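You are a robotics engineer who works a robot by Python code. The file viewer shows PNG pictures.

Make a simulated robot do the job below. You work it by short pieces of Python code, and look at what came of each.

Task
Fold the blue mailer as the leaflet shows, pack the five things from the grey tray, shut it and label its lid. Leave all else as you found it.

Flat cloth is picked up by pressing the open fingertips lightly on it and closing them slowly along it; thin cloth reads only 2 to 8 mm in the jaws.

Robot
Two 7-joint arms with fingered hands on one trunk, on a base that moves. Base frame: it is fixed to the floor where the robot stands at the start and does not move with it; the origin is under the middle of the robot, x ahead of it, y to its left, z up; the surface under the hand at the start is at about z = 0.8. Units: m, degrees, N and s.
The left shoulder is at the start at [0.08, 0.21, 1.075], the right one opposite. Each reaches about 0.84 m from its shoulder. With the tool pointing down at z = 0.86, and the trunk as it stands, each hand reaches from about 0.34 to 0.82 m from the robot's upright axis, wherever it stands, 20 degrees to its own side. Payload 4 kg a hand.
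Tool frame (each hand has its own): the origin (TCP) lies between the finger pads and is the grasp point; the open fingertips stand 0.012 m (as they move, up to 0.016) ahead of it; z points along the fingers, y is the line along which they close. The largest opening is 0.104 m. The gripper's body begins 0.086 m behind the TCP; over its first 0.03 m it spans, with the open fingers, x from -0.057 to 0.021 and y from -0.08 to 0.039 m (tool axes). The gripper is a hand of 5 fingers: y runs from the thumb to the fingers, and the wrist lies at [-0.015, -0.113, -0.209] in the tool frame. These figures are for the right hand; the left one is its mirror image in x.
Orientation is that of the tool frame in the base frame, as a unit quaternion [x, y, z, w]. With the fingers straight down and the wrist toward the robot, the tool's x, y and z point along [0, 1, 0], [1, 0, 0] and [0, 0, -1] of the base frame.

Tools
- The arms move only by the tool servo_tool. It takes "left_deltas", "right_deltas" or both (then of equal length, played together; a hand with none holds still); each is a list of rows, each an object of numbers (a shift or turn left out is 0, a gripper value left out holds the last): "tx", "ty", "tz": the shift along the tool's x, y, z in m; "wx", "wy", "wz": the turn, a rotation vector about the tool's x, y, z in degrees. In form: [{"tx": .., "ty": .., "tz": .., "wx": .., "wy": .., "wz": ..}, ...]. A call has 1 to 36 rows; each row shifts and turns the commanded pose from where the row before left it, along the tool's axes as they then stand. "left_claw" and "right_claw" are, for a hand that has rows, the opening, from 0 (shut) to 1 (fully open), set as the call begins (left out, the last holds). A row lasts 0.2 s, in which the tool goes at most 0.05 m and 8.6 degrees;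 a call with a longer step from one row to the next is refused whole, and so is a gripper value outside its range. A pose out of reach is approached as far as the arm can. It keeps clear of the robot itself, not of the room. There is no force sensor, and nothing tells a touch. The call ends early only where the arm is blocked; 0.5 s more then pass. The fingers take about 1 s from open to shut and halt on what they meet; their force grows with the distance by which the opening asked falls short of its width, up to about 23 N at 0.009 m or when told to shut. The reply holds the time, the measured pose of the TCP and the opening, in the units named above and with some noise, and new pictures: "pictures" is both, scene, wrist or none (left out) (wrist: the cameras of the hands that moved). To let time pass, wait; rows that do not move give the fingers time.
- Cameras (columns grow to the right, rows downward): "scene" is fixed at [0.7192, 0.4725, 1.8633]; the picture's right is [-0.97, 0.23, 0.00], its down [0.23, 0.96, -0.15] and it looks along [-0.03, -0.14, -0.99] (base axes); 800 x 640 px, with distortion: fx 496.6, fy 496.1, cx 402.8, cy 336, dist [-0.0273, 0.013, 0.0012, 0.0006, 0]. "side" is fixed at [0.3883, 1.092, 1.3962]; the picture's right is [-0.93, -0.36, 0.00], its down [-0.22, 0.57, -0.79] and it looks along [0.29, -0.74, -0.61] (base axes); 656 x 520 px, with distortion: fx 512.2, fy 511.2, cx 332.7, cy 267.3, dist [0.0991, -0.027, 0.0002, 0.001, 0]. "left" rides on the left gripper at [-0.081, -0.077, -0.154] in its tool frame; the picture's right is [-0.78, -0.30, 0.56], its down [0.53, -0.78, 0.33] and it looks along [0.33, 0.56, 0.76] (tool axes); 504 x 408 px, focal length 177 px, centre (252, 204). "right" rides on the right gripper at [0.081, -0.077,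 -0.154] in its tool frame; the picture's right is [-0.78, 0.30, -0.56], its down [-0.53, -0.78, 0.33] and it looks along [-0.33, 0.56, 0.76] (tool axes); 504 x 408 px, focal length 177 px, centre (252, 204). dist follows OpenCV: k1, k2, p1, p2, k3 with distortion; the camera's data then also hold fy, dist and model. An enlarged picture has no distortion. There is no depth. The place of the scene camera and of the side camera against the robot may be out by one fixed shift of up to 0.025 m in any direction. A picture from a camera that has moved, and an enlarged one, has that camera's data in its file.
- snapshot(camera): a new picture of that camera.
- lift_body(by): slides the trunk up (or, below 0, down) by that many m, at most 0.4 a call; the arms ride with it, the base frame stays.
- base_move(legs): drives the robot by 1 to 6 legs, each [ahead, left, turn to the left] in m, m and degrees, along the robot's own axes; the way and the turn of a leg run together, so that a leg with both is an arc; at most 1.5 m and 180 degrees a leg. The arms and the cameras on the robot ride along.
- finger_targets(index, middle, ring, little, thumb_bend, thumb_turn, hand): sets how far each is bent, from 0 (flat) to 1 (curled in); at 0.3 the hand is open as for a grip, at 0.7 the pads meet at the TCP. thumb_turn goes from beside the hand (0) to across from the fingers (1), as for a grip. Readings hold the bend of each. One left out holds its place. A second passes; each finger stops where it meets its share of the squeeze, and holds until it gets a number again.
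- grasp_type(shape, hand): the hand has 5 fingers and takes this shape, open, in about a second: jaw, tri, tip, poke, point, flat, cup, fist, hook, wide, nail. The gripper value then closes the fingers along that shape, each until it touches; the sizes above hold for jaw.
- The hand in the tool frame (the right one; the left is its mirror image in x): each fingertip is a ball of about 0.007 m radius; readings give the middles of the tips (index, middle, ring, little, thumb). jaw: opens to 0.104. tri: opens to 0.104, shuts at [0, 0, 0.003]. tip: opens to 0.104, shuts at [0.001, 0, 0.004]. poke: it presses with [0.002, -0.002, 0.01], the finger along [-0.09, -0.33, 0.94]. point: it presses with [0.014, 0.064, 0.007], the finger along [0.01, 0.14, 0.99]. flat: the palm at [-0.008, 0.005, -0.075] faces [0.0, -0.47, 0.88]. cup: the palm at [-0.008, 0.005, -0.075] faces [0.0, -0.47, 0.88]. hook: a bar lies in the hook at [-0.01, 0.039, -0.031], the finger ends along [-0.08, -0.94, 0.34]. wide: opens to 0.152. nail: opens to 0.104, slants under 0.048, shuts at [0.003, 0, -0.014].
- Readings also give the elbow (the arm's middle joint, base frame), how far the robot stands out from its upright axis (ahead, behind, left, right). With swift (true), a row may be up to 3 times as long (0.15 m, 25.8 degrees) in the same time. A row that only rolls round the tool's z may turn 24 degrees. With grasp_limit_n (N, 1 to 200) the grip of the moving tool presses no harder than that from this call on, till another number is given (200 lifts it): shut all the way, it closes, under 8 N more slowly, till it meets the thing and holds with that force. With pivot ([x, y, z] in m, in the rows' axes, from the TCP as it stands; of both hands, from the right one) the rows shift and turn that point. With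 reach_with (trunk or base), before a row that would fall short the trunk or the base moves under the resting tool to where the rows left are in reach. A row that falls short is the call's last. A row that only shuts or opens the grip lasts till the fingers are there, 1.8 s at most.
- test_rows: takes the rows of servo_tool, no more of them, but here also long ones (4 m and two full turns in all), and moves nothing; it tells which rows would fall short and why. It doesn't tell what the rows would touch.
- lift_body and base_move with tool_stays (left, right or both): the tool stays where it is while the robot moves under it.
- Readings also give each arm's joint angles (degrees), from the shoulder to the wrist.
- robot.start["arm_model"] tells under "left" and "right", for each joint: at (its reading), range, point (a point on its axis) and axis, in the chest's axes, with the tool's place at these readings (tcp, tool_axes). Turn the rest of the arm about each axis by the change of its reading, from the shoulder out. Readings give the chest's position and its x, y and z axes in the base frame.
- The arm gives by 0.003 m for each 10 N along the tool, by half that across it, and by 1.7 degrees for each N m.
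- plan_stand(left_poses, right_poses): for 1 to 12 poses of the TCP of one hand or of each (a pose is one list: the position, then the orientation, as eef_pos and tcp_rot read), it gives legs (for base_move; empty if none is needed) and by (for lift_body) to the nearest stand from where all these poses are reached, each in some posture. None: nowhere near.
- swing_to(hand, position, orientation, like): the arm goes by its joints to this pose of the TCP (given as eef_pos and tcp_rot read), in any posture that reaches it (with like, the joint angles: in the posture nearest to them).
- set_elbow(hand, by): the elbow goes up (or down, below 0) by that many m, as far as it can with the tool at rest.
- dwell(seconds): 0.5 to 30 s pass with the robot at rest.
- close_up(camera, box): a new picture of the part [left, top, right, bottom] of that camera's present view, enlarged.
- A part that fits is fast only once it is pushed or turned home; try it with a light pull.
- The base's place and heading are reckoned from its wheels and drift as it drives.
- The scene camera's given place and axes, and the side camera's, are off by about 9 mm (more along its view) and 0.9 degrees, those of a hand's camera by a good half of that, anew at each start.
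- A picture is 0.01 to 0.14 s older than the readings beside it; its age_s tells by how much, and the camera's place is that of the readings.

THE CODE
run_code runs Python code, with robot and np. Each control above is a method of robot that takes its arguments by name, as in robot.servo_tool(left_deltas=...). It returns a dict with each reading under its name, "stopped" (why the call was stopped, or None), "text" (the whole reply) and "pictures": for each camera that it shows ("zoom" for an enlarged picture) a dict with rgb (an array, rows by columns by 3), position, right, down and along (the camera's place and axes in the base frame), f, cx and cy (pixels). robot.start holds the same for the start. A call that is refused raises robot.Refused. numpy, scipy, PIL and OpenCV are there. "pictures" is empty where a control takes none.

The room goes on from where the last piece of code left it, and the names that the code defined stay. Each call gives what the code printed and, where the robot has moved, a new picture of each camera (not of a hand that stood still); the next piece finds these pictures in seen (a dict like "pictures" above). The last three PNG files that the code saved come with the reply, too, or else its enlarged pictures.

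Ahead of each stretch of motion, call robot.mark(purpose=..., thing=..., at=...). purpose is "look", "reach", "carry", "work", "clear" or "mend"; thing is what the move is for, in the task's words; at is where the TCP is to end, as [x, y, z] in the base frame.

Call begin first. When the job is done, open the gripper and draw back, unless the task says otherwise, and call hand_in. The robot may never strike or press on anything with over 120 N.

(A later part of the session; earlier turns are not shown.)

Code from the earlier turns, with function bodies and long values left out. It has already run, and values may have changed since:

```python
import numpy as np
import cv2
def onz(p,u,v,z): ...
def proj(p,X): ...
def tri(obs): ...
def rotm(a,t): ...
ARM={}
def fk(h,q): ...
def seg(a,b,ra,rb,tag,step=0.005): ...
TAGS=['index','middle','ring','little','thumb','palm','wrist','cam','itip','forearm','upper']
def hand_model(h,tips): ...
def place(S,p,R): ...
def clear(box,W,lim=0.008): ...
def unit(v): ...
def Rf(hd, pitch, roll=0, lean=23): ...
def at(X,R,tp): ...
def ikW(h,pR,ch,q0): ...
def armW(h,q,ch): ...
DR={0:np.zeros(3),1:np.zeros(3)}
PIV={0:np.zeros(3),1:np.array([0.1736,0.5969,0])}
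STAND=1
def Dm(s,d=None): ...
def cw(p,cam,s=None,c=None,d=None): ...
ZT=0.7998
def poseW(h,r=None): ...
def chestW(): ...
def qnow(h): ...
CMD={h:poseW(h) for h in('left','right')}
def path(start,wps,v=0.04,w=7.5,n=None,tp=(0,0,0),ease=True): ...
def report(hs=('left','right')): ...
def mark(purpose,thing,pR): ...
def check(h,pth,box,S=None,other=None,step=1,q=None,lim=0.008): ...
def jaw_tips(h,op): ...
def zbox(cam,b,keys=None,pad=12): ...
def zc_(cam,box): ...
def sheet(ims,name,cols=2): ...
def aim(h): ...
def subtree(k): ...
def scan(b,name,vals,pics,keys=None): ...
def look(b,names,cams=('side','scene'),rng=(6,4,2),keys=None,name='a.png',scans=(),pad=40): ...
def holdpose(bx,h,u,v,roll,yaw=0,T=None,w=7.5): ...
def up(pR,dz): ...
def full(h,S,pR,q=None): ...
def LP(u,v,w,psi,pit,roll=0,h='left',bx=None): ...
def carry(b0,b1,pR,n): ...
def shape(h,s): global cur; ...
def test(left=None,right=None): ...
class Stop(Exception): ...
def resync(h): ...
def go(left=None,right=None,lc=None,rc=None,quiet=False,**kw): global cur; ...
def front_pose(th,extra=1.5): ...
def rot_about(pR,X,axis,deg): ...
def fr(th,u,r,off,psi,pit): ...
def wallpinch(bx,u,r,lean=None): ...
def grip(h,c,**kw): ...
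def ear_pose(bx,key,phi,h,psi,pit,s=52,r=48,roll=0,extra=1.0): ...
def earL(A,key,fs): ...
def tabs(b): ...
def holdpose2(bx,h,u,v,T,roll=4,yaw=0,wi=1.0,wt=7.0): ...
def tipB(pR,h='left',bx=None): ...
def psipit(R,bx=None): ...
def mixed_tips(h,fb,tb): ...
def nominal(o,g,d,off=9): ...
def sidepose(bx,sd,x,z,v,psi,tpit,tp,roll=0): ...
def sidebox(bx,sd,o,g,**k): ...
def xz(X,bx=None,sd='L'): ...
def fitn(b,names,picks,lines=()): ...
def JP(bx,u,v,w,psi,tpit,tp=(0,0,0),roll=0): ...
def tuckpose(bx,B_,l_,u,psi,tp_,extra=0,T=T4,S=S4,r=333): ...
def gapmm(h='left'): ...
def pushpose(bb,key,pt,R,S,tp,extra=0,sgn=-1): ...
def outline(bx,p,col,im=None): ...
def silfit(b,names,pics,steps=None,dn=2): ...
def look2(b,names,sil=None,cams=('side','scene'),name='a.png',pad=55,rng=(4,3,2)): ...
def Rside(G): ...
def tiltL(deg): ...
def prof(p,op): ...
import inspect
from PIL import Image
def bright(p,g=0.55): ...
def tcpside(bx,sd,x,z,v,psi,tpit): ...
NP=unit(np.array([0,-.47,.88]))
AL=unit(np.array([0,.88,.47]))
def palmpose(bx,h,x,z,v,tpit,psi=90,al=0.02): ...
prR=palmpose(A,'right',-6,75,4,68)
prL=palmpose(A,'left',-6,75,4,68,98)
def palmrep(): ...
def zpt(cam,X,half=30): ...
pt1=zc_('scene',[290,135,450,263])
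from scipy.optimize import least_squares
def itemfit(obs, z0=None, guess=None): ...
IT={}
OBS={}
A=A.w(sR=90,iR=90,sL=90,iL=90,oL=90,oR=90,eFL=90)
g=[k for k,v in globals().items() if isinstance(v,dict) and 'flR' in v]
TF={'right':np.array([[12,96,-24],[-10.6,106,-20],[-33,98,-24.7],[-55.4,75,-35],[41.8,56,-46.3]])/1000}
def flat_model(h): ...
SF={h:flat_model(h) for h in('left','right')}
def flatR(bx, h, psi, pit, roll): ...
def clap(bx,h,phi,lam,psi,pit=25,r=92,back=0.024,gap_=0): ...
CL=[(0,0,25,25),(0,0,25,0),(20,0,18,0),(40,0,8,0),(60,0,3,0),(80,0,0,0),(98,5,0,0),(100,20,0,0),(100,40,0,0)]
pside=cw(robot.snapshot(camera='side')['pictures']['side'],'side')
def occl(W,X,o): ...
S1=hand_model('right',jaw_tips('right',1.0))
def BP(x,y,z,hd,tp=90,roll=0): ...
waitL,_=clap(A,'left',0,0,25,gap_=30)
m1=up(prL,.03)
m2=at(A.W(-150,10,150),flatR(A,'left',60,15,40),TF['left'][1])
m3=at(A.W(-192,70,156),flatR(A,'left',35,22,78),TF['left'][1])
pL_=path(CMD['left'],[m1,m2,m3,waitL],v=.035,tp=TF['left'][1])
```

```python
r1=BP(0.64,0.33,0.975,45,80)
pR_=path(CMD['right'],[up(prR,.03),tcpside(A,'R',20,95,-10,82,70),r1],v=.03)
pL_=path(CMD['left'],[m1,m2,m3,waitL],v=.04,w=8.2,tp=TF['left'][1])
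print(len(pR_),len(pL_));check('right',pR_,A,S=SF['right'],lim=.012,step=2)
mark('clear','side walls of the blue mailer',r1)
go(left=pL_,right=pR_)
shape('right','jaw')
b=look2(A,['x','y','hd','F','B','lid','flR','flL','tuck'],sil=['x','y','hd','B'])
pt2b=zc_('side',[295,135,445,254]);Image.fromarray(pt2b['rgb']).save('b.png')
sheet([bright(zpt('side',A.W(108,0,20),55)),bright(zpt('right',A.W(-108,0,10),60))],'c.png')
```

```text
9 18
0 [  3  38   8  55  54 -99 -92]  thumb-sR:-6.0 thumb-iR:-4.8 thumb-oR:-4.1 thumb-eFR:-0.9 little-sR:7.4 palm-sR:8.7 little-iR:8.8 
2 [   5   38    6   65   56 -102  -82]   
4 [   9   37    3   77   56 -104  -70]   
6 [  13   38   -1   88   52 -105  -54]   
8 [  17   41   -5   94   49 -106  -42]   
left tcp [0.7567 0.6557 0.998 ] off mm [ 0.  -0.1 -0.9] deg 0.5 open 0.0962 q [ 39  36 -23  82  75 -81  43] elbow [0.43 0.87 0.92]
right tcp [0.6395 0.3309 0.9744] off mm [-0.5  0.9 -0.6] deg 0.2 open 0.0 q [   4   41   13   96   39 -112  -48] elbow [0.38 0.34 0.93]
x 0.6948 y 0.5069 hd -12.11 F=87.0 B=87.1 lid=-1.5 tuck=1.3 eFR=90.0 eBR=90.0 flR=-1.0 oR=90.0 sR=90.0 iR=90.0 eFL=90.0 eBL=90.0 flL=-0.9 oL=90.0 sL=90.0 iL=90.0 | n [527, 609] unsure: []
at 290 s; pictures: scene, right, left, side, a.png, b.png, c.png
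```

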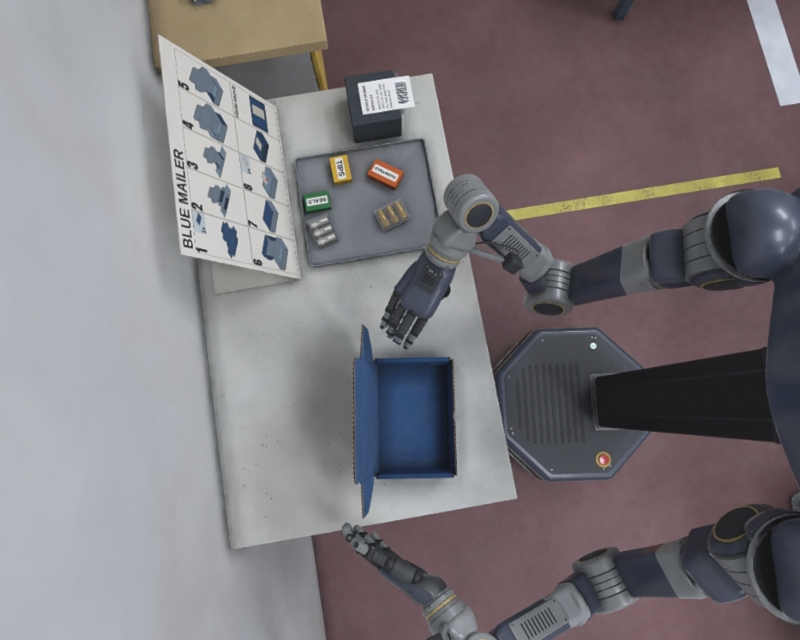

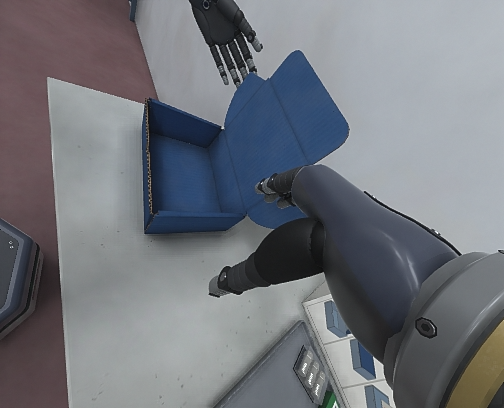

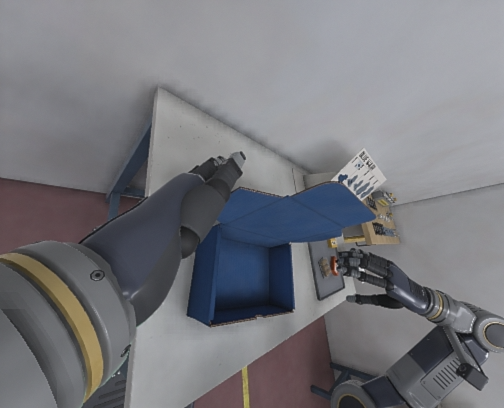

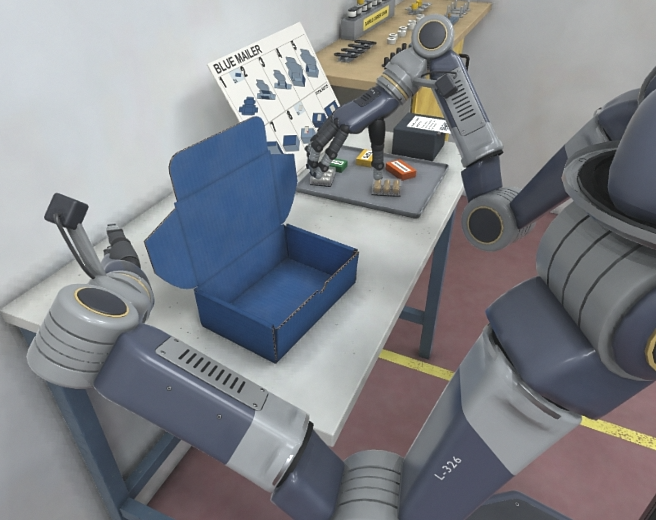

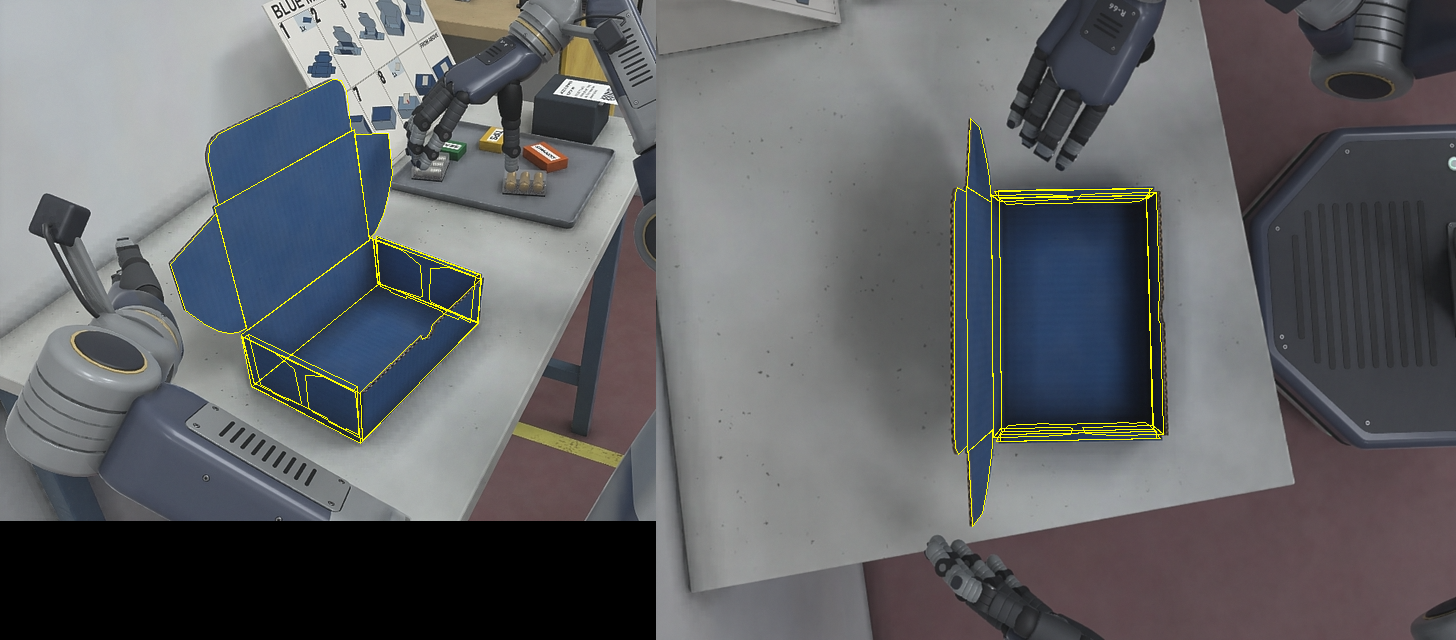

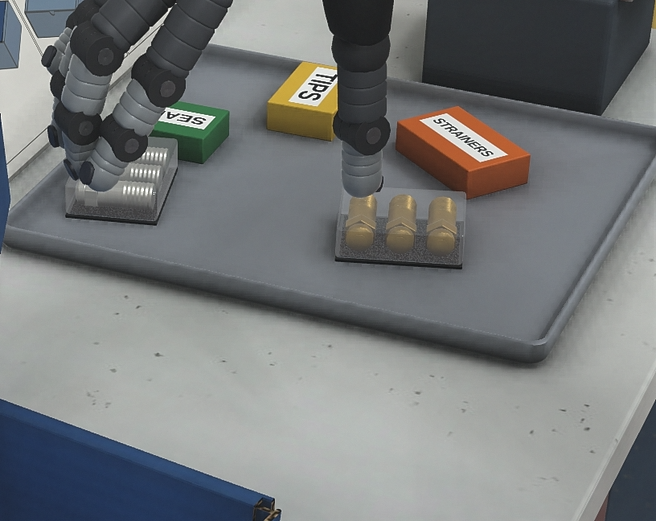

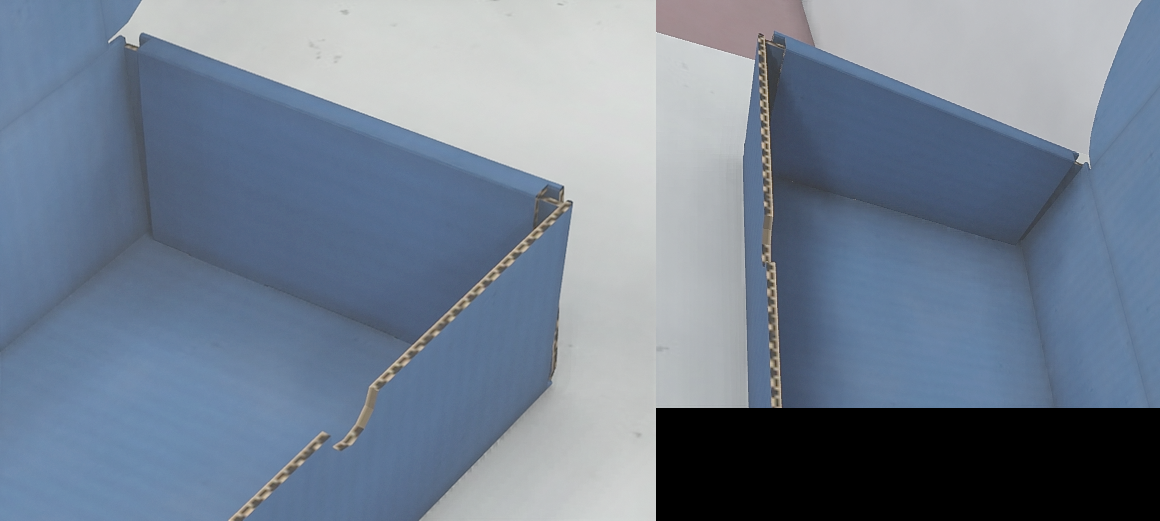

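```python
A=b.w(lid=-1,tuck=0,flR=0,flL=0)
EX={'tips':[((1,-1,1),(267,101)),((1,1,1),(333,109)),((1,-1,0),(267,130)),((1,1,0),(333,141)),((-1,-1,1),(303,61))],
'strain':[((1,1,1),(397,121)),((1,-1,1),(458,106)),((-1,-1,1),(529,153)),((-1,1,1),(467,171)),((1,1,0),(397,148)),((-1,1,0),(466,197)),((-1,-1,0),(528,182))],
'seals':[((-1,1,1),(203,139)),((-1,-1,1),(229,110)),((-1,1,0),(203,163)),((-1,-1,0),(229,134)),((1,1,1),(114,124)),((1,-1,1),(141,96))],
'brass':[((1,1,0),(335,261)),((-1,1,0),(462,268)),((1,1,1),(335,229)),((-1,1,1),(463,236)),((-1,-1,1),(467,192))],
'silver':[((-1,1,0),(66,216)),((-1,-1,0),(155,225)),((-1,-1,1),(156,191)),((1,-1,1),(178,139)),((-1,1,1),(66,183))]}
def icorners(x):
    cx,cy,th,L,W_,H_,zb=x;a=np.array([np.cos(th),np.sin(th),0]);c=np.array([-np.sin(th),np.cos(th),0])
    return {(sx,sy,t):np.array([cx,cy,zb+H_*t])+a*sx*L/2+c*sy*W_/2 for sx in(-1,1) for sy in(-1,1) for t in(0,1)}
def idraw(p,items,im=None):
    im=(p['rgb'] if im is None else im).copy()
    for x in items:
        C=icorners(x)
        for k1 in C:
            for k2 in C:
                if k1<k2 and sum(a!=b_ for a,b_ in zip(k1,k2))==1:
                    if min((C[k1]-p['position'])@p['along'],(C[k2]-p['position'])@p['along'])<.02: continue
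                    uv=proj(p,[C[k1],C[k2]]);cv2.line(im,tuple(np.round(uv[0]*16).astype(int)),tuple(np.round(uv[1]*16).astype(int)),(255,255,0),1,cv2.LINE_AA,4)
    return im
for k in IT:
    ob=OBS[k]+[(pt2b,kk,np.array(uv)) for kk,uv in EX[k]]
    x,r=itemfit(ob,ZT+.003,IT[k]);IT[k]=x
    print(k,np.round(x[:2],4),round(np.degrees(x[2]),1),np.round(x[3:6]*1000,1),round(x[6],4),r)
sheet([idraw(pt1,IT.values()),idraw(pt2b,IT.values())],'a.png')
pz=zc_('scene',[285,180,355,275]);pz2=zc_('right',[270,300,400,408])
sheet([idraw(pz,IT.values()),bright(pz2,.8),idraw(pz2,IT.values())],'b.png',cols=3)
```

```text
tips [ 0.7272 -0.0645] 87.9 [59.  40.  18.3] 0.8037 0.64
strain [ 0.6317 -0.0307] -40.3 [69.3 41.1 16.7] 0.8048 0.78
seals [ 0.7938 -0.0023] -2.4 [54.6 39.5 14.4] 0.804 0.57
brass [0.639  0.0665] 13.9 [65.5 47.8 19.2] 0.8037 0.52
silver [0.7956 0.0677] -80.4 [63.3 48.8 20.4] 0.8035 0.41
at 290 s; pictures: a.png, b.png
```

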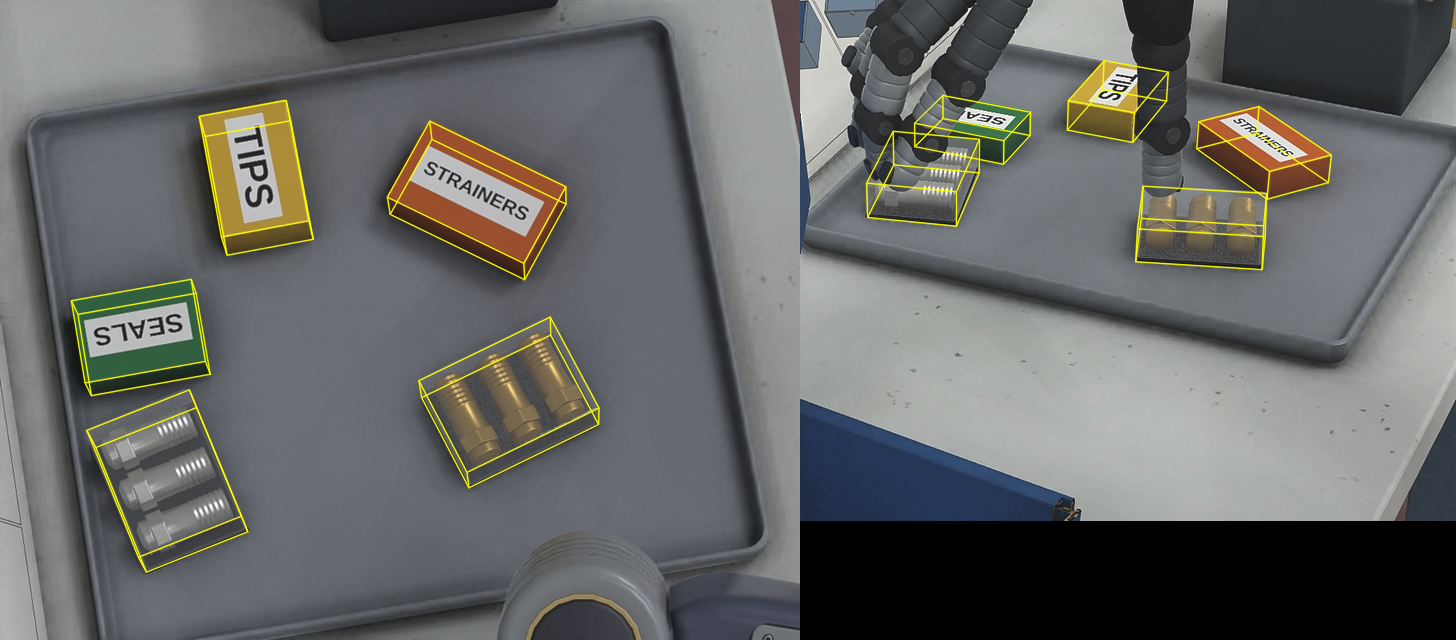

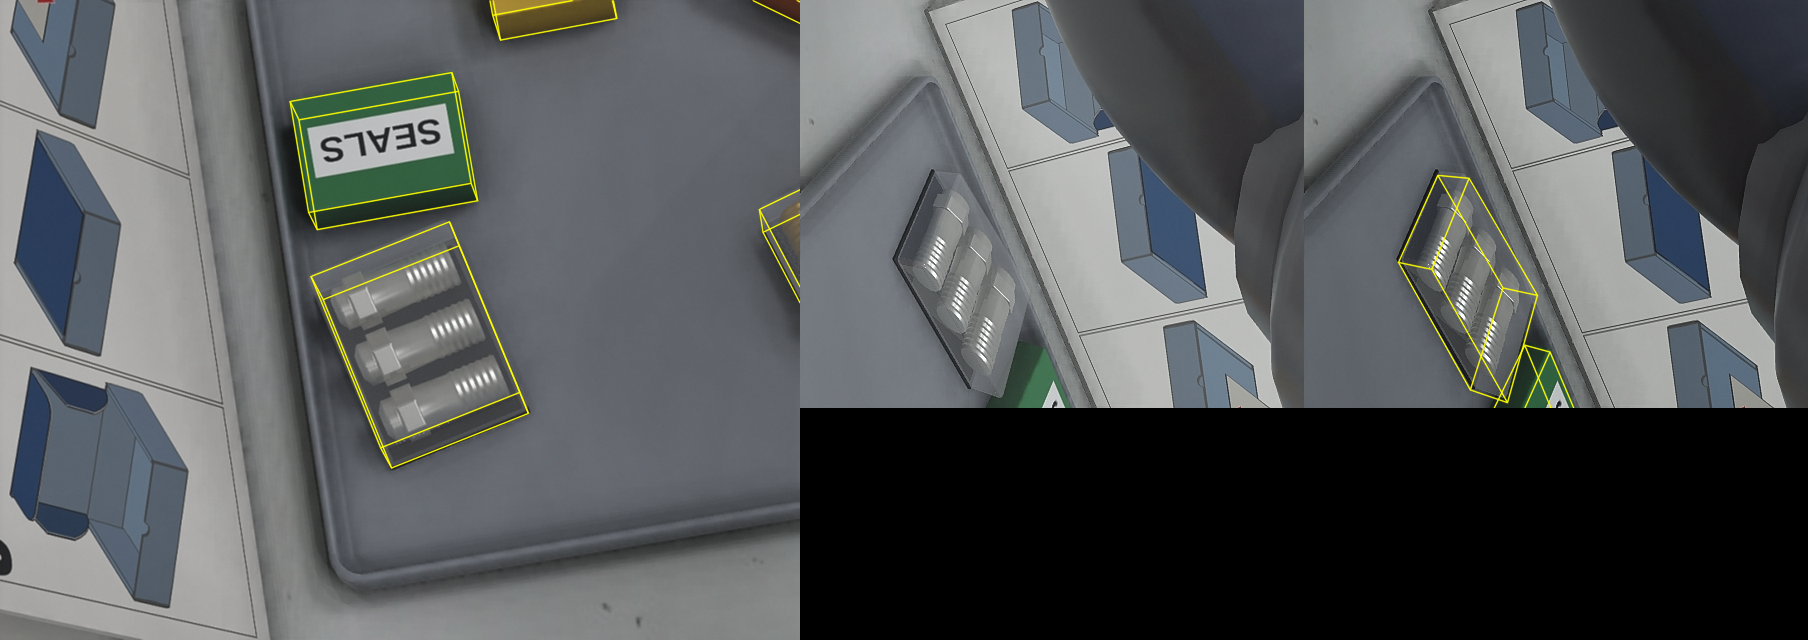

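```python
ps=cw(robot.snapshot(camera='scene')['pictures']['scene'],'scene');pd=cw(robot.snapshot(camera='side')['pictures']['side'],'side')
# leaflet corners
LT1,e1=tri([(ps,180,254),(pd,208,64)]);LT2,e2=tri([(ps,158,35),(pd,300,22)])
LB1=onz(ps,301,278,ZT+.002);print(LT1,e1,LT2,e2,LB1)
LN=unit(np.cross(LT2-LT1,LT1-LB1));LN*=np.sign(LN[2]);print('leaflet normal',LN)
# tray rim
print('far-left corner top',tri([(pz,338,570),(pt2b,5,232)]))
for uv in [(255,0),(290,280),(331,555)]: print(np.round(onz(pz,*uv,ZT+.013),4))
print('near-left corner',tri([(pt1,761,548),(pt2b,541,345)]))
print(STAND,DR,PIV)
```

```text
[1.0157 0.1522 1.0646] [0.0009, 0.0009] [ 0.9932 -0.2691  1.0629] [0.0005, 0.0005] [0.8654 0.158  0.8018]
leaflet normal [-0.8668  0.0443  0.4966]
far-left corner top (array([0.8378, 0.1338, 0.8052]), [0.0006, 0.0006])
[ 0.8252 -0.0638  0.8128]
[0.8331 0.0356 0.8128]
[0.8386 0.1311 0.8128]
near-left corner (array([0.5439, 0.1575, 0.813 ]), [0.0013, 0.0013])
1 {0: array([0., 0., 0.]), 1: array([-0.0068, -0.0061,  0.001 ])} {0: array([0., 0., 0.]), 1: array([0.1736, 0.5969, 0.    ])}
at 290 s; pictures: none, as the robot has not moved
```

```python
ZF=0.8038
GR={'strain':(-40.3,'L',10.5),'brass':(13.9,'L',11),'seals':(-92.4,'S',9.8),'silver':(-80.4,'L',11),'tips':(-2.1,'S',10.5)}
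OX={'strain':-.005,'brass':-.005,'seals':-.007,'silver':-.005,'tips':-.005}
def pickpose(k):
    x=IT[k];hd,_,zc=GR[k];return at([x[0],x[1],ZF+zc/1000],Rf(hd,67),[OX[k],0,.0035])
PL={'strain':(-64,-3,0),'brass':(-10,-3,0),'seals':(52,-3,0),'silver':(-10,-3,19.2),'tips':(52,-3,14.5)}
def placepose(k,bx=None):
    bx=bx or A;u,v,z=PL[k];return at(bx.W(u,v,3+z+GR[k][2]),Rf(bx.hd,67),[OX[k],0,.0035])
KR=[]
for k in GR: KR+=[pickpose(k),up(pickpose(k),.06),up(placepose(k),.10),placepose(k)]
KC={h:[clap(A,h,phi,lam,psi,gap_=g_)[0] for phi,lam,psi,g_ in CL[:-1]] for h in('left','right')}
def chestat(x,y,hd,z=1.175): return np.array([x,y,z]),rotm(np.array([0,0,1.]),np.radians(hd))
Q0={'right':np.radians([4,35,10,70,30,-95,-40]),'left':np.radians([15,35,13,82,59,-93,38])}
def score(h,poses,ch):
    q=Q0[h].copy();worst=1e9;el=1e9;fl=1e9
    for pR in poses:
        q,e=ikW(h,pR,ch,Q0[h].copy())
        if e>.001: return None
        r=ARM[h]['rng'];worst=min(worst,np.degrees(np.minimum(q-r[:,0],r[:,1]-q))[[0,1,2,4,5,6]].min());fl=min(fl,np.degrees(q[3]))
        pts=fk(h,q)[2];el=min(el,np.hypot(*pts[3][:2]))
    return int(worst),int(fl),int(el*1000)
for x in(.14,.19):
  for y in(.30,.38,.46,.54):
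    for hd in(-11,5,20):
        ch=chestat(x,y,hd);s=score('right',KR,ch)
        if s: print(x,y,hd,s,score('right',KC['right'],ch),score('left',KC['left'],ch))
```

```text
0.14 0.3 20 (12, 29, 225) (28, 107, 200) None
0.14 0.38 5 (15, 24, 241) (38, 109, 199) (15, 32, 262)
0.14 0.38 20 (9, 46, 243) (35, 119, 215) None
0.14 0.46 5 (13, 13, 241) (30, 107, 216) (20, 48, 241)
0.14 0.46 20 (7, 37, 239) (23, 114, 210) (29, 22, 253)
0.14 0.54 20 (8, 19, 234) (9, 106, 202) (35, 35, 241)
0.19 0.3 5 (12, 9, 219) (24, 101, 185) (6, 29, 275)
0.19 0.3 20 (6, 42, 193) (21, 111, 215) None
0.19 0.38 -11 (16, 18, 213) (36, 105, 187) (1, 62, 217)
0.19 0.38 5 (9, 48, 224) (31, 116, 215) (9, 51, 236)
0.19 0.38 20 (3, 63, 229) (29, 125, 209) (18, 30, 253)
0.19 0.46 -11 (14, 7, 219) (34, 106, 211) (6, 76, 193)
0.19 0.46 5 (7, 42, 227) (30, 117, 216) (15, 64, 221)
0.19 0.46 20 (2, 56, 227) (24, 123, 187) (23, 46, 236)
0.19 0.54 5 (8, 28, 229) (15, 110, 215) (23, 72, 222)
0.19 0.54 20 (4, 43, 222) (6, 114, 181) (30, 55, 229)
at 290 s; pictures: none, as the robot has not moved
```

```python
def handzooms():
    out={}
    for h in('left','right'):
        p,R=poseW(h);X=p+R@np.array([0,.04,-.06]);out[h]=(zpt('scene',X,40),zpt('side',X,45),X,poseW(h))
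    return out
HZ0=handzooms();W0={h:cw(robot.snapshot(camera=h)['pictures'][h],h) for h in('left','right')}
mark('reach','the five things in the grey tray',CMD['right'])
cur=robot.base_move(legs=[[0.002,-0.181,17]],tool_stays='both')
print(cur['stopped'],cur['robot x, y, heading'],cur['chest position']);report(['left','right'])
HZ1={h:(zpt('scene',HZ0[h][2],40),zpt('side',HZ0[h][2],45)) for h in HZ0}
sheet([HZ0['left'][0],HZ1['left'][0],HZ0['right'][0],HZ1['right'][0]],'a.png')
```

```text
None [0.1688, 0.4163, 6.5] [0.1696, 0.418, 1.1744]
left tcp [0.7534 0.6598 0.9965] off mm [-3.3  4.  -2.4] deg 0.4 open 0.0962 q [ 30  58 -21  45  86 -90  22] elbow [0.42 0.78 1.  ]
right tcp [0.6402 0.3332 0.9749] off mm [ 0.2  3.2 -0.1] deg 0.3 open 0.0974 q [  -4   30   11  116   28 -108  -28] elbow [0.4  0.24 0.91]
at 295 s; pictures: scene, left, side, a.png
```

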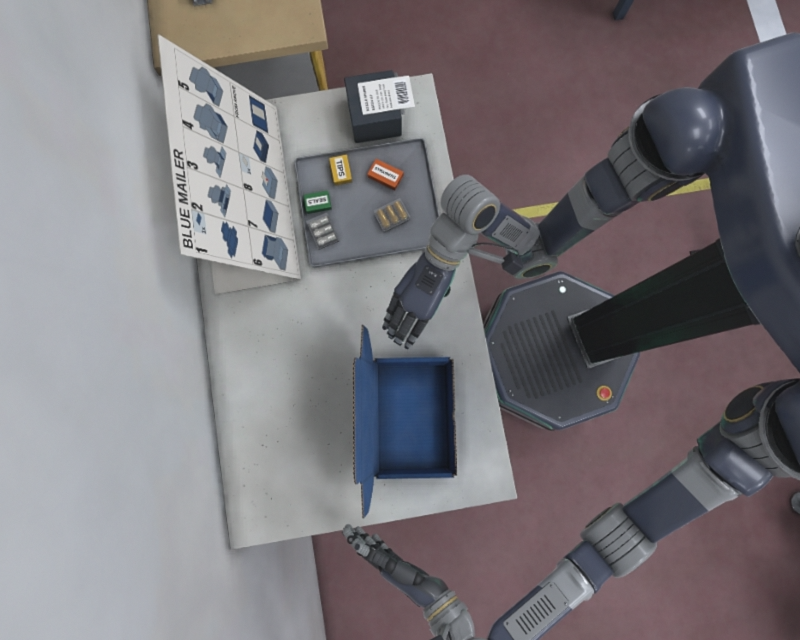

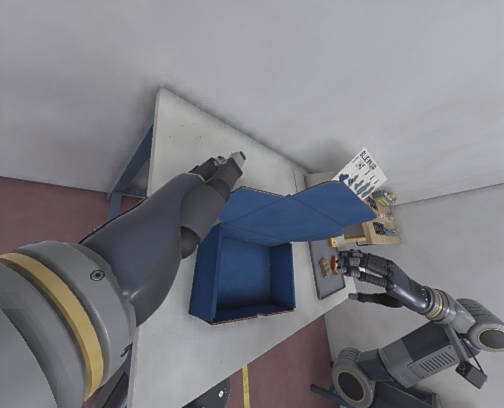

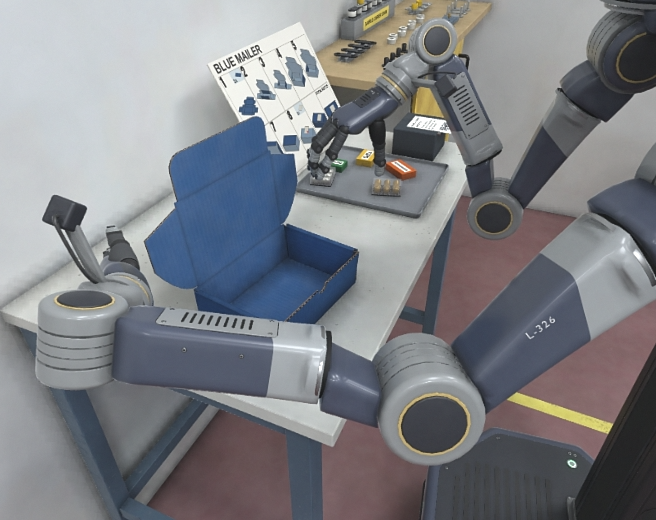

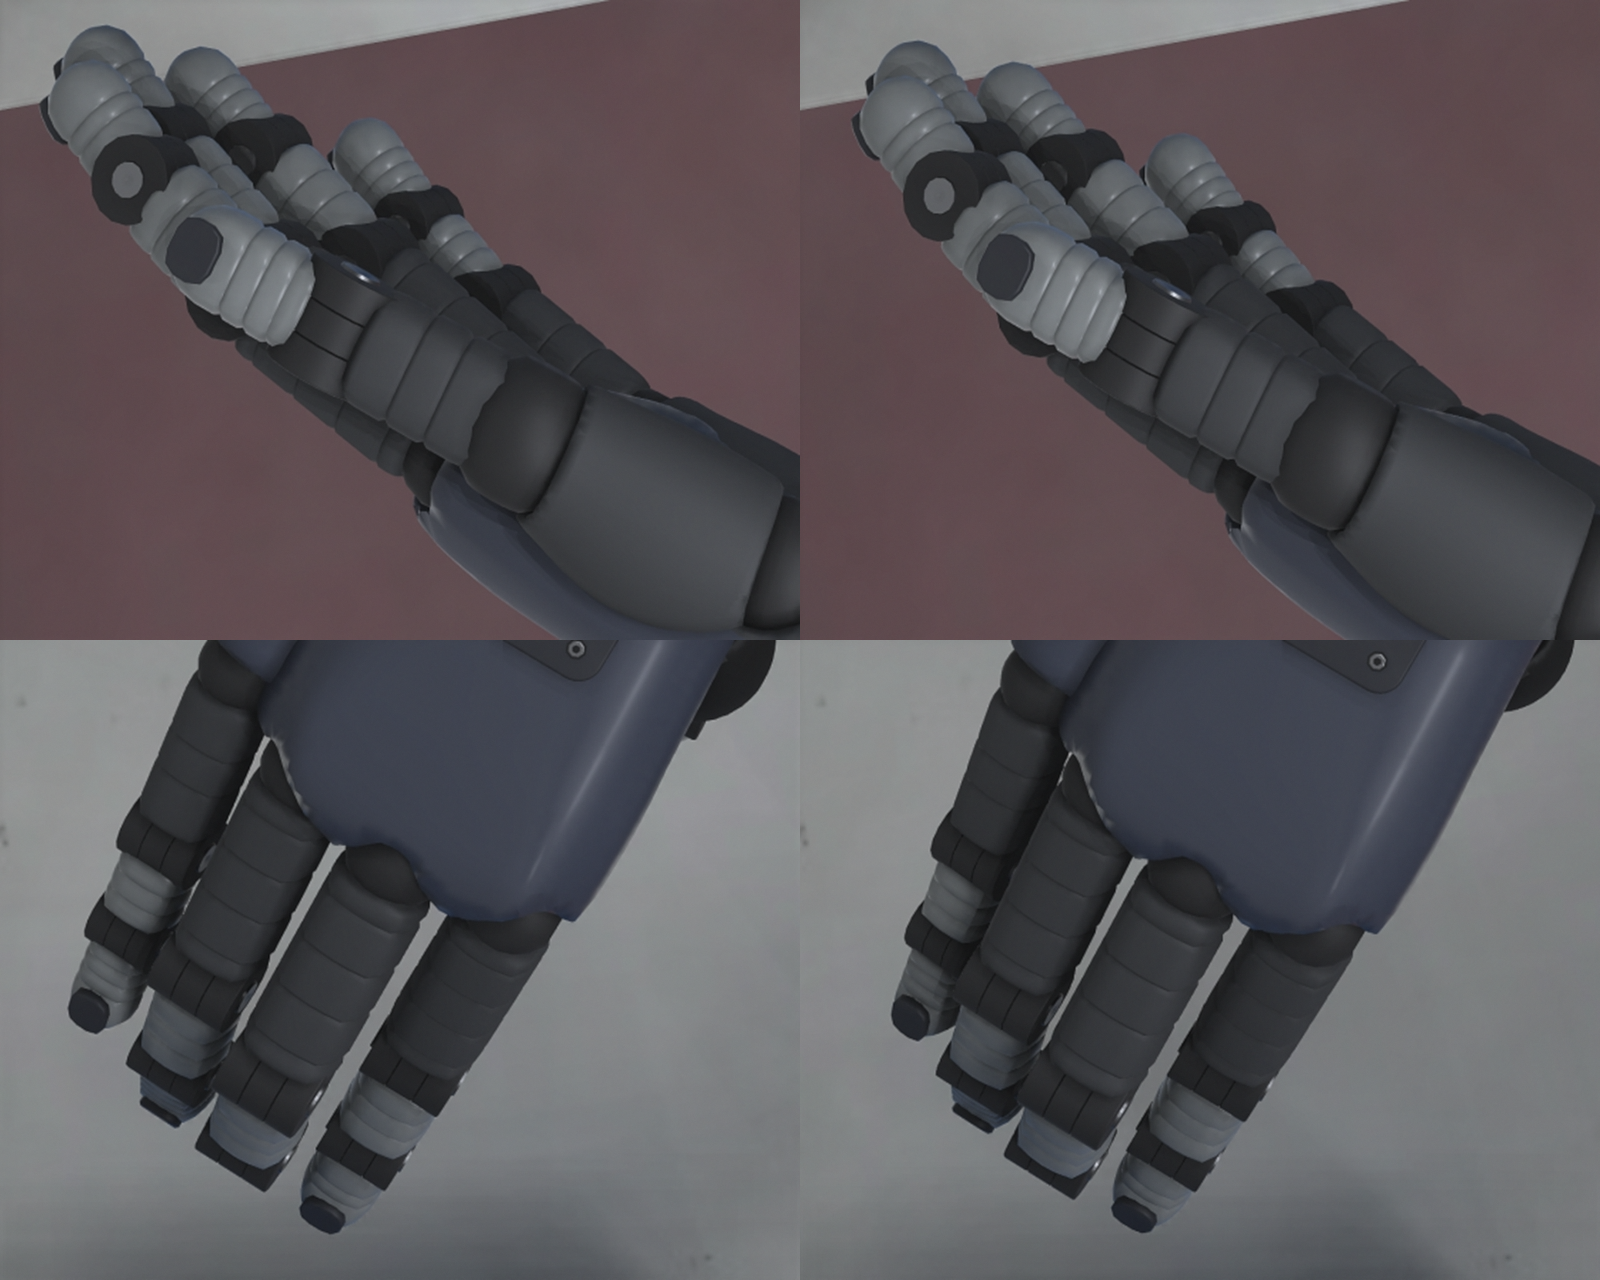

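```python
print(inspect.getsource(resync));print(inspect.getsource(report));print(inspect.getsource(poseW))
Pl,Pr=poseW('left')[0],poseW('right')[0]
tl=Pl+[.0019,-.0008,0];tr=Pr+[-.0006,-.0004,0]
rl,rr=np.array(cur['left_eef_pos']),np.array(cur['right_eef_pos'])
PIV[2]=np.array([.1688,.4163,0])
def f(d):
    D,t=Dm(2,d);return np.r_[(D@rl+t-tl)[:2]*1000,(D@rr+t-tr)[:2]*1000,(d[2]-DR[1][2])*150]
DR[2]=least_squares(f,DR[1].copy()).x;print(DR[2],np.round(f(DR[2]),1));STAND=2
resync('left');resync('right')
W1={h:cw(robot.snapshot(camera=h)['pictures'][h],h) for h in('left','right')}
zl=zbox('left',A,['oR','oL','F','B'],pad=8);zr=zbox('right',A,['oR','oL','F','B'],pad=8)
sheet([A.draw(zl),A.draw(zr)],'a.png')
```

```text
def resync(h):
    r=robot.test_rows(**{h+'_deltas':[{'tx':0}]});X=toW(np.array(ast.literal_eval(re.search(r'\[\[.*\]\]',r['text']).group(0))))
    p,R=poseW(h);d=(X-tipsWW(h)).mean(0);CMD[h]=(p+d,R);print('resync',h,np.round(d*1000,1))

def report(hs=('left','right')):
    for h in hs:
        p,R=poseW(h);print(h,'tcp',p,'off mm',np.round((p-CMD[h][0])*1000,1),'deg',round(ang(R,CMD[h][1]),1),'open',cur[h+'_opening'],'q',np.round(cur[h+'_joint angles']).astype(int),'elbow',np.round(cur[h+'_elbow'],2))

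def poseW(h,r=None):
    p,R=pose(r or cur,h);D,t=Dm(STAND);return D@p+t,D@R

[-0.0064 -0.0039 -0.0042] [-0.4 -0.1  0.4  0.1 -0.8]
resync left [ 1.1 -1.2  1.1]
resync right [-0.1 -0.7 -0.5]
at 297 s; pictures: scene, side, a.png
```

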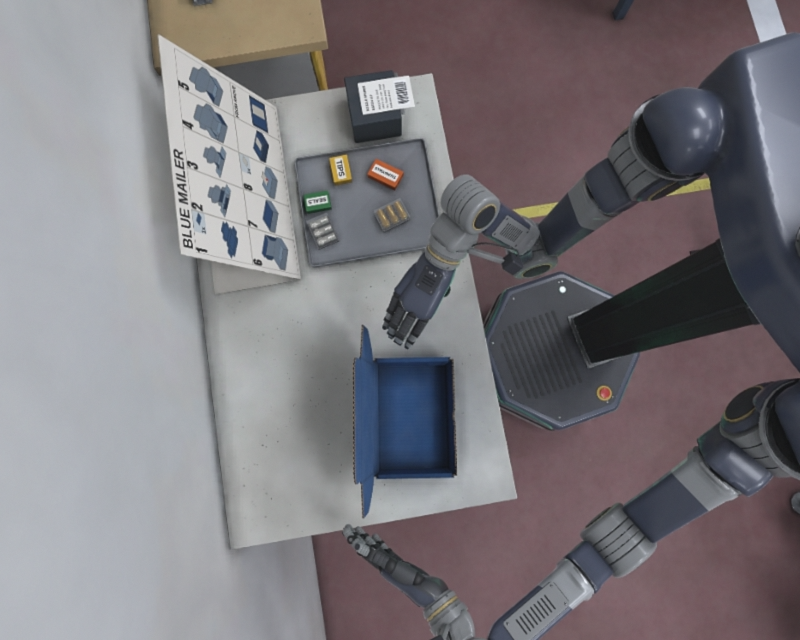

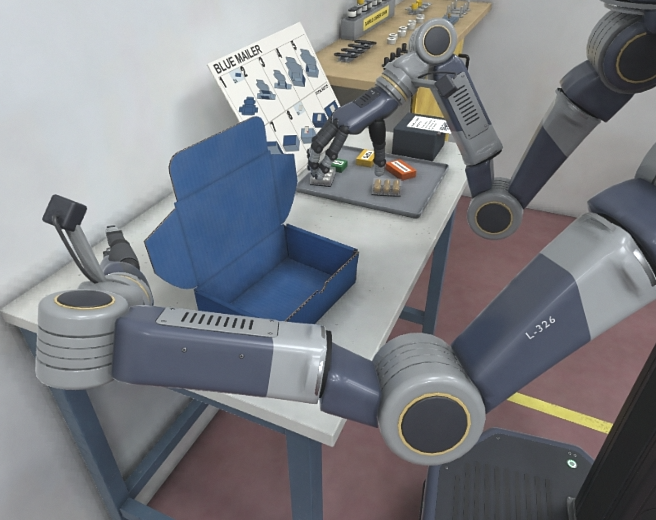

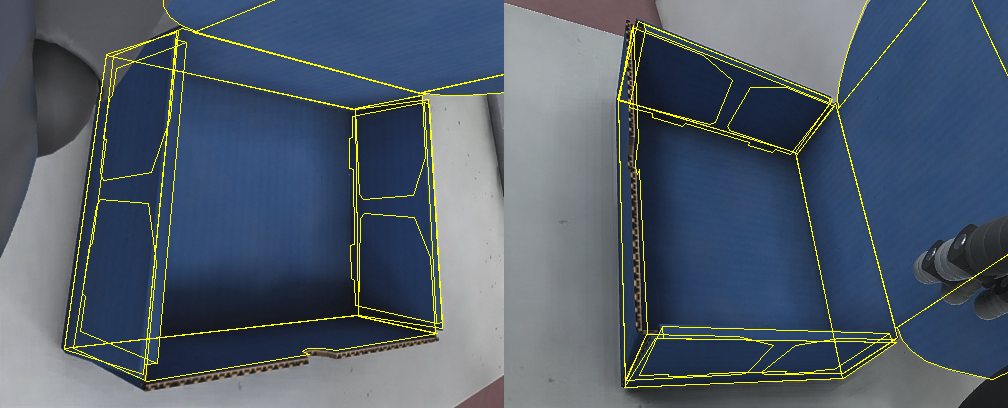

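```python
def jaw_tips2(op):
    t=jaw_tips('right',op);t[:,2]-=0.016*op*(1-op)*0.8;return t
def SJ(op): return hand_model('right',jaw_tips2(op))
def idist(x,W):
    cx,cy,th,L,W_,H_,zb=x;q=W[:,:3]-[cx,cy,zb+H_/2];c,s=np.cos(th),np.sin(th);q=np.c_[q[:,0]*c+q[:,1]*s,-q[:,0]*s+q[:,1]*c,q[:,2]]
    d=np.abs(q)-[L/2,W_/2,H_/2];return np.linalg.norm(np.maximum(d,0),axis=1)+np.minimum(d.max(1),0)-W[:,3]
th_=np.radians(-3.9)
FIX={'disp':np.array([.625,-.195,np.radians(-3.4),.12,.12,.085,ZT]),'rimfar':np.array([.8305,.01,th_,.006,.26,.014,ZT]),'rimR':np.array([.675,-.1075,th_,.30,.006,.014,ZT]),'rimL':np.array([.69,.147,th_,.30,.006,.014,ZT]),'tray':np.array([.683,.02,th_,.30,.26,.004,ZT])}
def clearT(W,skip=(),lim=.008):
    D={k:idist(x,W) for k,x in {**FIX,**IT}.items() if k not in skip}
    dl=(W[:,:3]-LB1)@LN-W[:,3];D['leaflet']=np.where((W[:,1]<.16+W[:,3])&(W[:,2]<1.07+W[:,3]),dl,1);o=[]
    for k,d in D.items():
        for tg in np.unique(W[:,4]):
            m=d[W[:,4]==tg].min()
            if m<lim:o.append((round(m*1000,1),f'{TAGS[int(tg)]}-{k}'))
    return ' '.join(f'{b_}:{a}' for a,b_ in sorted(o)[:8])
def checkT(pth,S,skip=(),lim=.008,step=1,q=None,box=None,h='right'):
    q=qnow(h) if q is None else q;ch=chestW();oth='left' if h=='right' else 'right';O=np.vstack([place(SF[oth],*CMD[oth]),armW(oth,qnow(oth),ch)])
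    for i,pR in enumerate(pth):
        q,e=ikW(h,pR,ch,q)
        if i%step and i!=len(pth)-1: continue
        W=np.vstack([place(S,*pR),armW(h,q,ch)]);g=(np.linalg.norm(W[:,None,:3]-O[None,:,:3],axis=2)-W[:,None,3]-O[None,:,3]).min()
        print(i,np.round(np.degrees(q)).astype(int),'IK!%.3f'%e if e>.001 else '',clear(box or A,W,lim),'|',clearT(W,skip,lim),'' if g>.03 else 'other %.0f'%(g*1000))
    return q
def wid(k): return IT[k][3] if GR[k][1]=='L' else IT[k][4]
for k in GR:
    op=(wid(k)+.010)/.104;print(k,round(op,2),end=' ');checkT([pickpose(k)],SJ(op),lim=.012,q=Q0['right'].copy())
    op=(wid(k)+.007)/.104;print('   place',end=' ');checkT([placepose(k)],SJ(op),lim=.012,q=Q0['right'].copy())
k='strain';hov=up(pickpose(k),.045)
pR_=path(CMD['right'],[BP(.63,.14,.94,5,86),up(hov,.02),hov],v=[.045,.04,.025],w=8.2);print(len(pR_));checkT(pR_,SJ(.78),step=2,lim=.02)
```

```text
strain 0.76 0 [ 19  18  23  99  -8 -78   1]  middle-table:6.2 itip-table:7.0 thumb-table:7.2 ring-table:10.2 | middle-tray:2.2 itip-tray:3.0 thumb-tray:3.2 thumb-strain:4.7 itip-strain:4.8 middle-strain:4.8 ring-strain:6.0 ring-tray:6.2 
   place 0 [-41  47  -2  53 -31 -82  61]  middle-base:2.2 itip-base:2.9 thumb-base:3.1 middle-table:5.2 itip-table:5.9 thumb-table:6.1 ring-base:6.2 |  
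brass 0.73 0 [ 24  17  20 100  23 -91 -46]  middle-table:6.7 itip-table:7.4 thumb-table:7.6 ring-table:10.7 | middle-tray:2.7 itip-tray:3.4 thumb-tray:3.6 itip-brass:4.8 middle-brass:4.8 thumb-brass:5.0 ring-brass:5.8 ring-tray:6.7 
   place 0 [-38  38  -2  68 -29 -85  55]  middle-base:2.6 itip-base:3.3 thumb-base:3.5 middle-table:5.6 itip-table:6.3 thumb-table:6.5 ring-base:6.6 |  
seals 0.48 0 [ 10  57  19  36 -52 -84  78]  middle-table:5.3 itip-table:5.8 thumb-table:6.0 ring-table:9.3 | thumb-silver:-4.1 middle-tray:1.3 itip-tray:1.8 thumb-tray:2.0 itip-seals:4.8 middle-seals:4.8 thumb-seals:5.0 ring-tray:5.3 
   place 0 [-33  29  -2  81 -28 -87  49]  middle-base:1.3 itip-base:1.8 thumb-base:2.0 middle-table:4.3 itip-table:4.8 thumb-table:5.0 ring-base:5.3 |  
silver 0.71 0 [  2  50  17  50 -48 -85  70]  middle-table:6.6 itip-table:7.3 thumb-table:7.5 ring-table:10.6 | ring-seals:-5.3 middle-seals:-4.3 itip-seals:1.7 middle-tray:2.6 itip-tray:3.3 thumb-tray:3.5 itip-silver:4.8 middle-silver:4.8 
   place 0 [-38  39  -3  70 -29 -88  54]   |  
tips 0.48 0 [ 33  39  20  69  12 -78 -44]  middle-table:6.0 itip-table:6.5 thumb-table:6.7 ring-table:10.0 | middle-tray:2.0 itip-tray:2.5 thumb-tray:2.7 itip-tips:4.8 middle-tips:4.8 thumb-tips:5.0 ring-tips:5.8 ring-tray:6.0 
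   place 0 [-33  30  -2  83 -28 -89  47]  little-iR:7.1 little-sR:8.5 little-eBR:10.7 |  
13
0 [  -2   29   11  118   27 -108  -27]   |  
2 [   6   25   13  121   23 -109  -25]   |  
4 [  13   23   14  121   16 -107  -23]   |  
6 [  18   23   17  118   10 -103  -20]   |  
8 [ 23  25  19 111   3 -98 -16]   |  
10 [ 23  26  21 105  -7 -92  -6]   |  
12 [ 21  23  21 103 -10 -86   0]   |
at 297 s; pictures: none, as the robot has not moved
```

```python
mark('reach','orange STRAINERS box',pickpose('strain'))
go(right=pR_,rc=0.78)
def wristT(k,half=70,name='a.png',extra=()):
    x=IT[k];p=zpt('right',np.array([x[0],x[1],x[6]+.01]),half);f_=cw(robot.snapshot(camera='right')['pictures']['right'],'right')
    big=lambda im:cv2.resize(im,None,fx=1.6,fy=1.6,interpolation=cv2.INTER_CUBIC)
    sheet([big(idraw(p,IT.values())),big(idraw(f_,IT.values()))],name);return p
pw=wristT('strain');print(np.array(cur['right_fingertips'])*1000)
```

```text
right tcp [ 0.6347 -0.0262  0.8603] off mm [-0.2  0.7 -2.5] deg 0.3 open 0.0805 q [ 18  23  26 103 -10 -86  -2] elbow [0.37 0.21 0.89]
[[  6.   47.1   4.2]
 [-11.2  48.1   4. ]
 [-27.5  49.2  -0.5]
 [-42.7  48.7 -14.4]
 [ -0.4 -49.4   3.1]]
at 301 s; pictures: scene, right, side, a.png
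```

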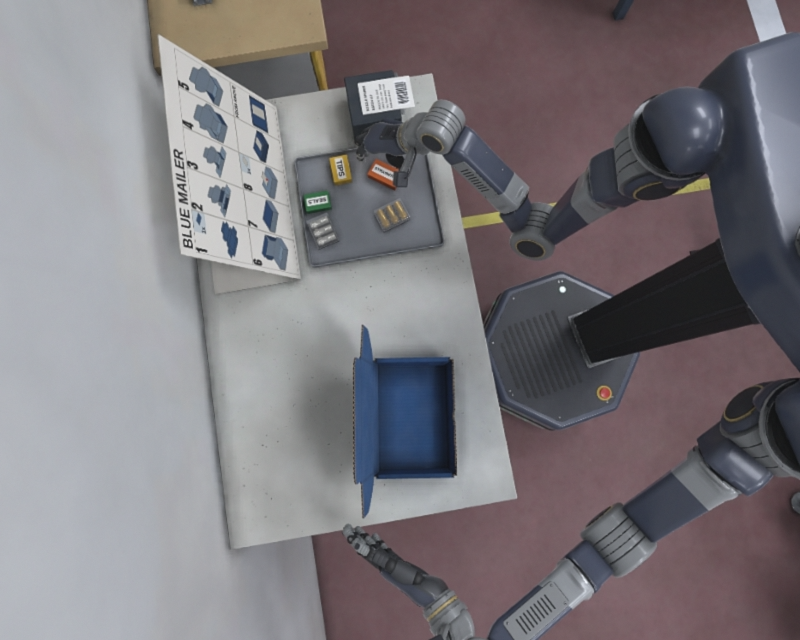

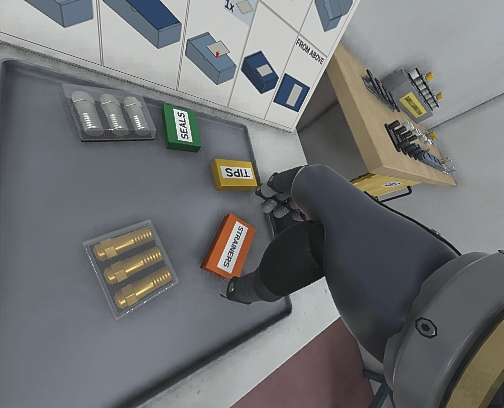

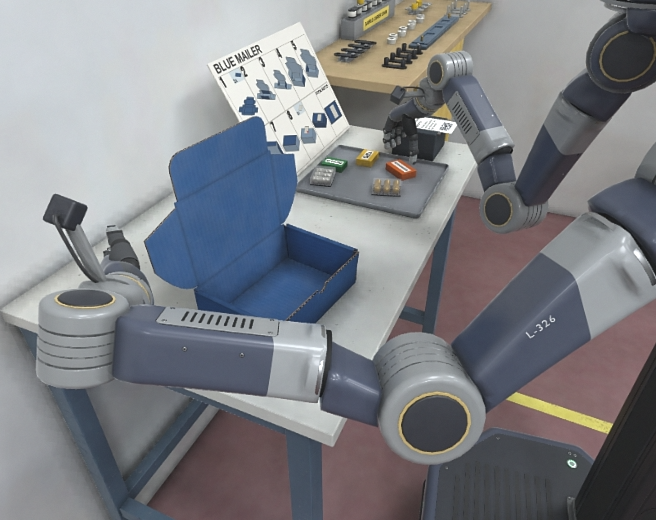

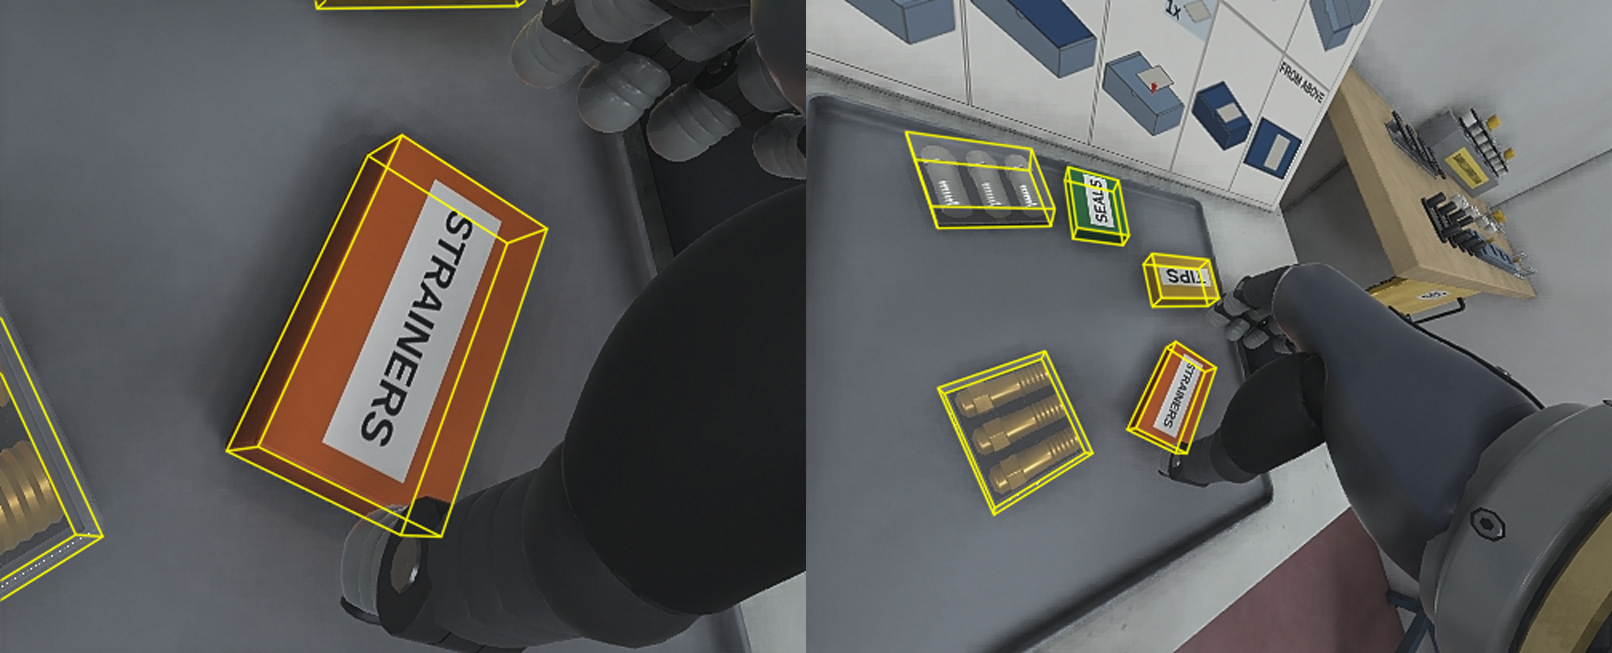

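```python
import re,ast
def trpos(h,row):
    r=robot.test_rows(**{h+'_deltas':[row]});return r['text']
print(trpos('right',{'tz':-0.2}))
print(trpos('right',{'ty':2.0}))
```

```text
every row is in reach
right fingertips at the last pose, as now bent (base frame): [[0.683, -0.047, 1.058], [0.673, -0.06, 1.058], [0.664, -0.073, 1.062], [0.654, -0.086, 1.077], [0.606, 0.01, 1.059]]
Traceback (most recent call last):
  File "code181", line 5, in <module>
    print(trpos('right',{'ty':2.0}))
          ~~~~~^^^^^^^^^^^^^^^^^^^^
  File "code181", line 3, in trpos
    r=robot.test_rows(**{h+'_deltas':[row]});return r['text']
Refused: 2.0 is not a number from -1.5 to 1.5
at 301 s; pictures: scene, side
```

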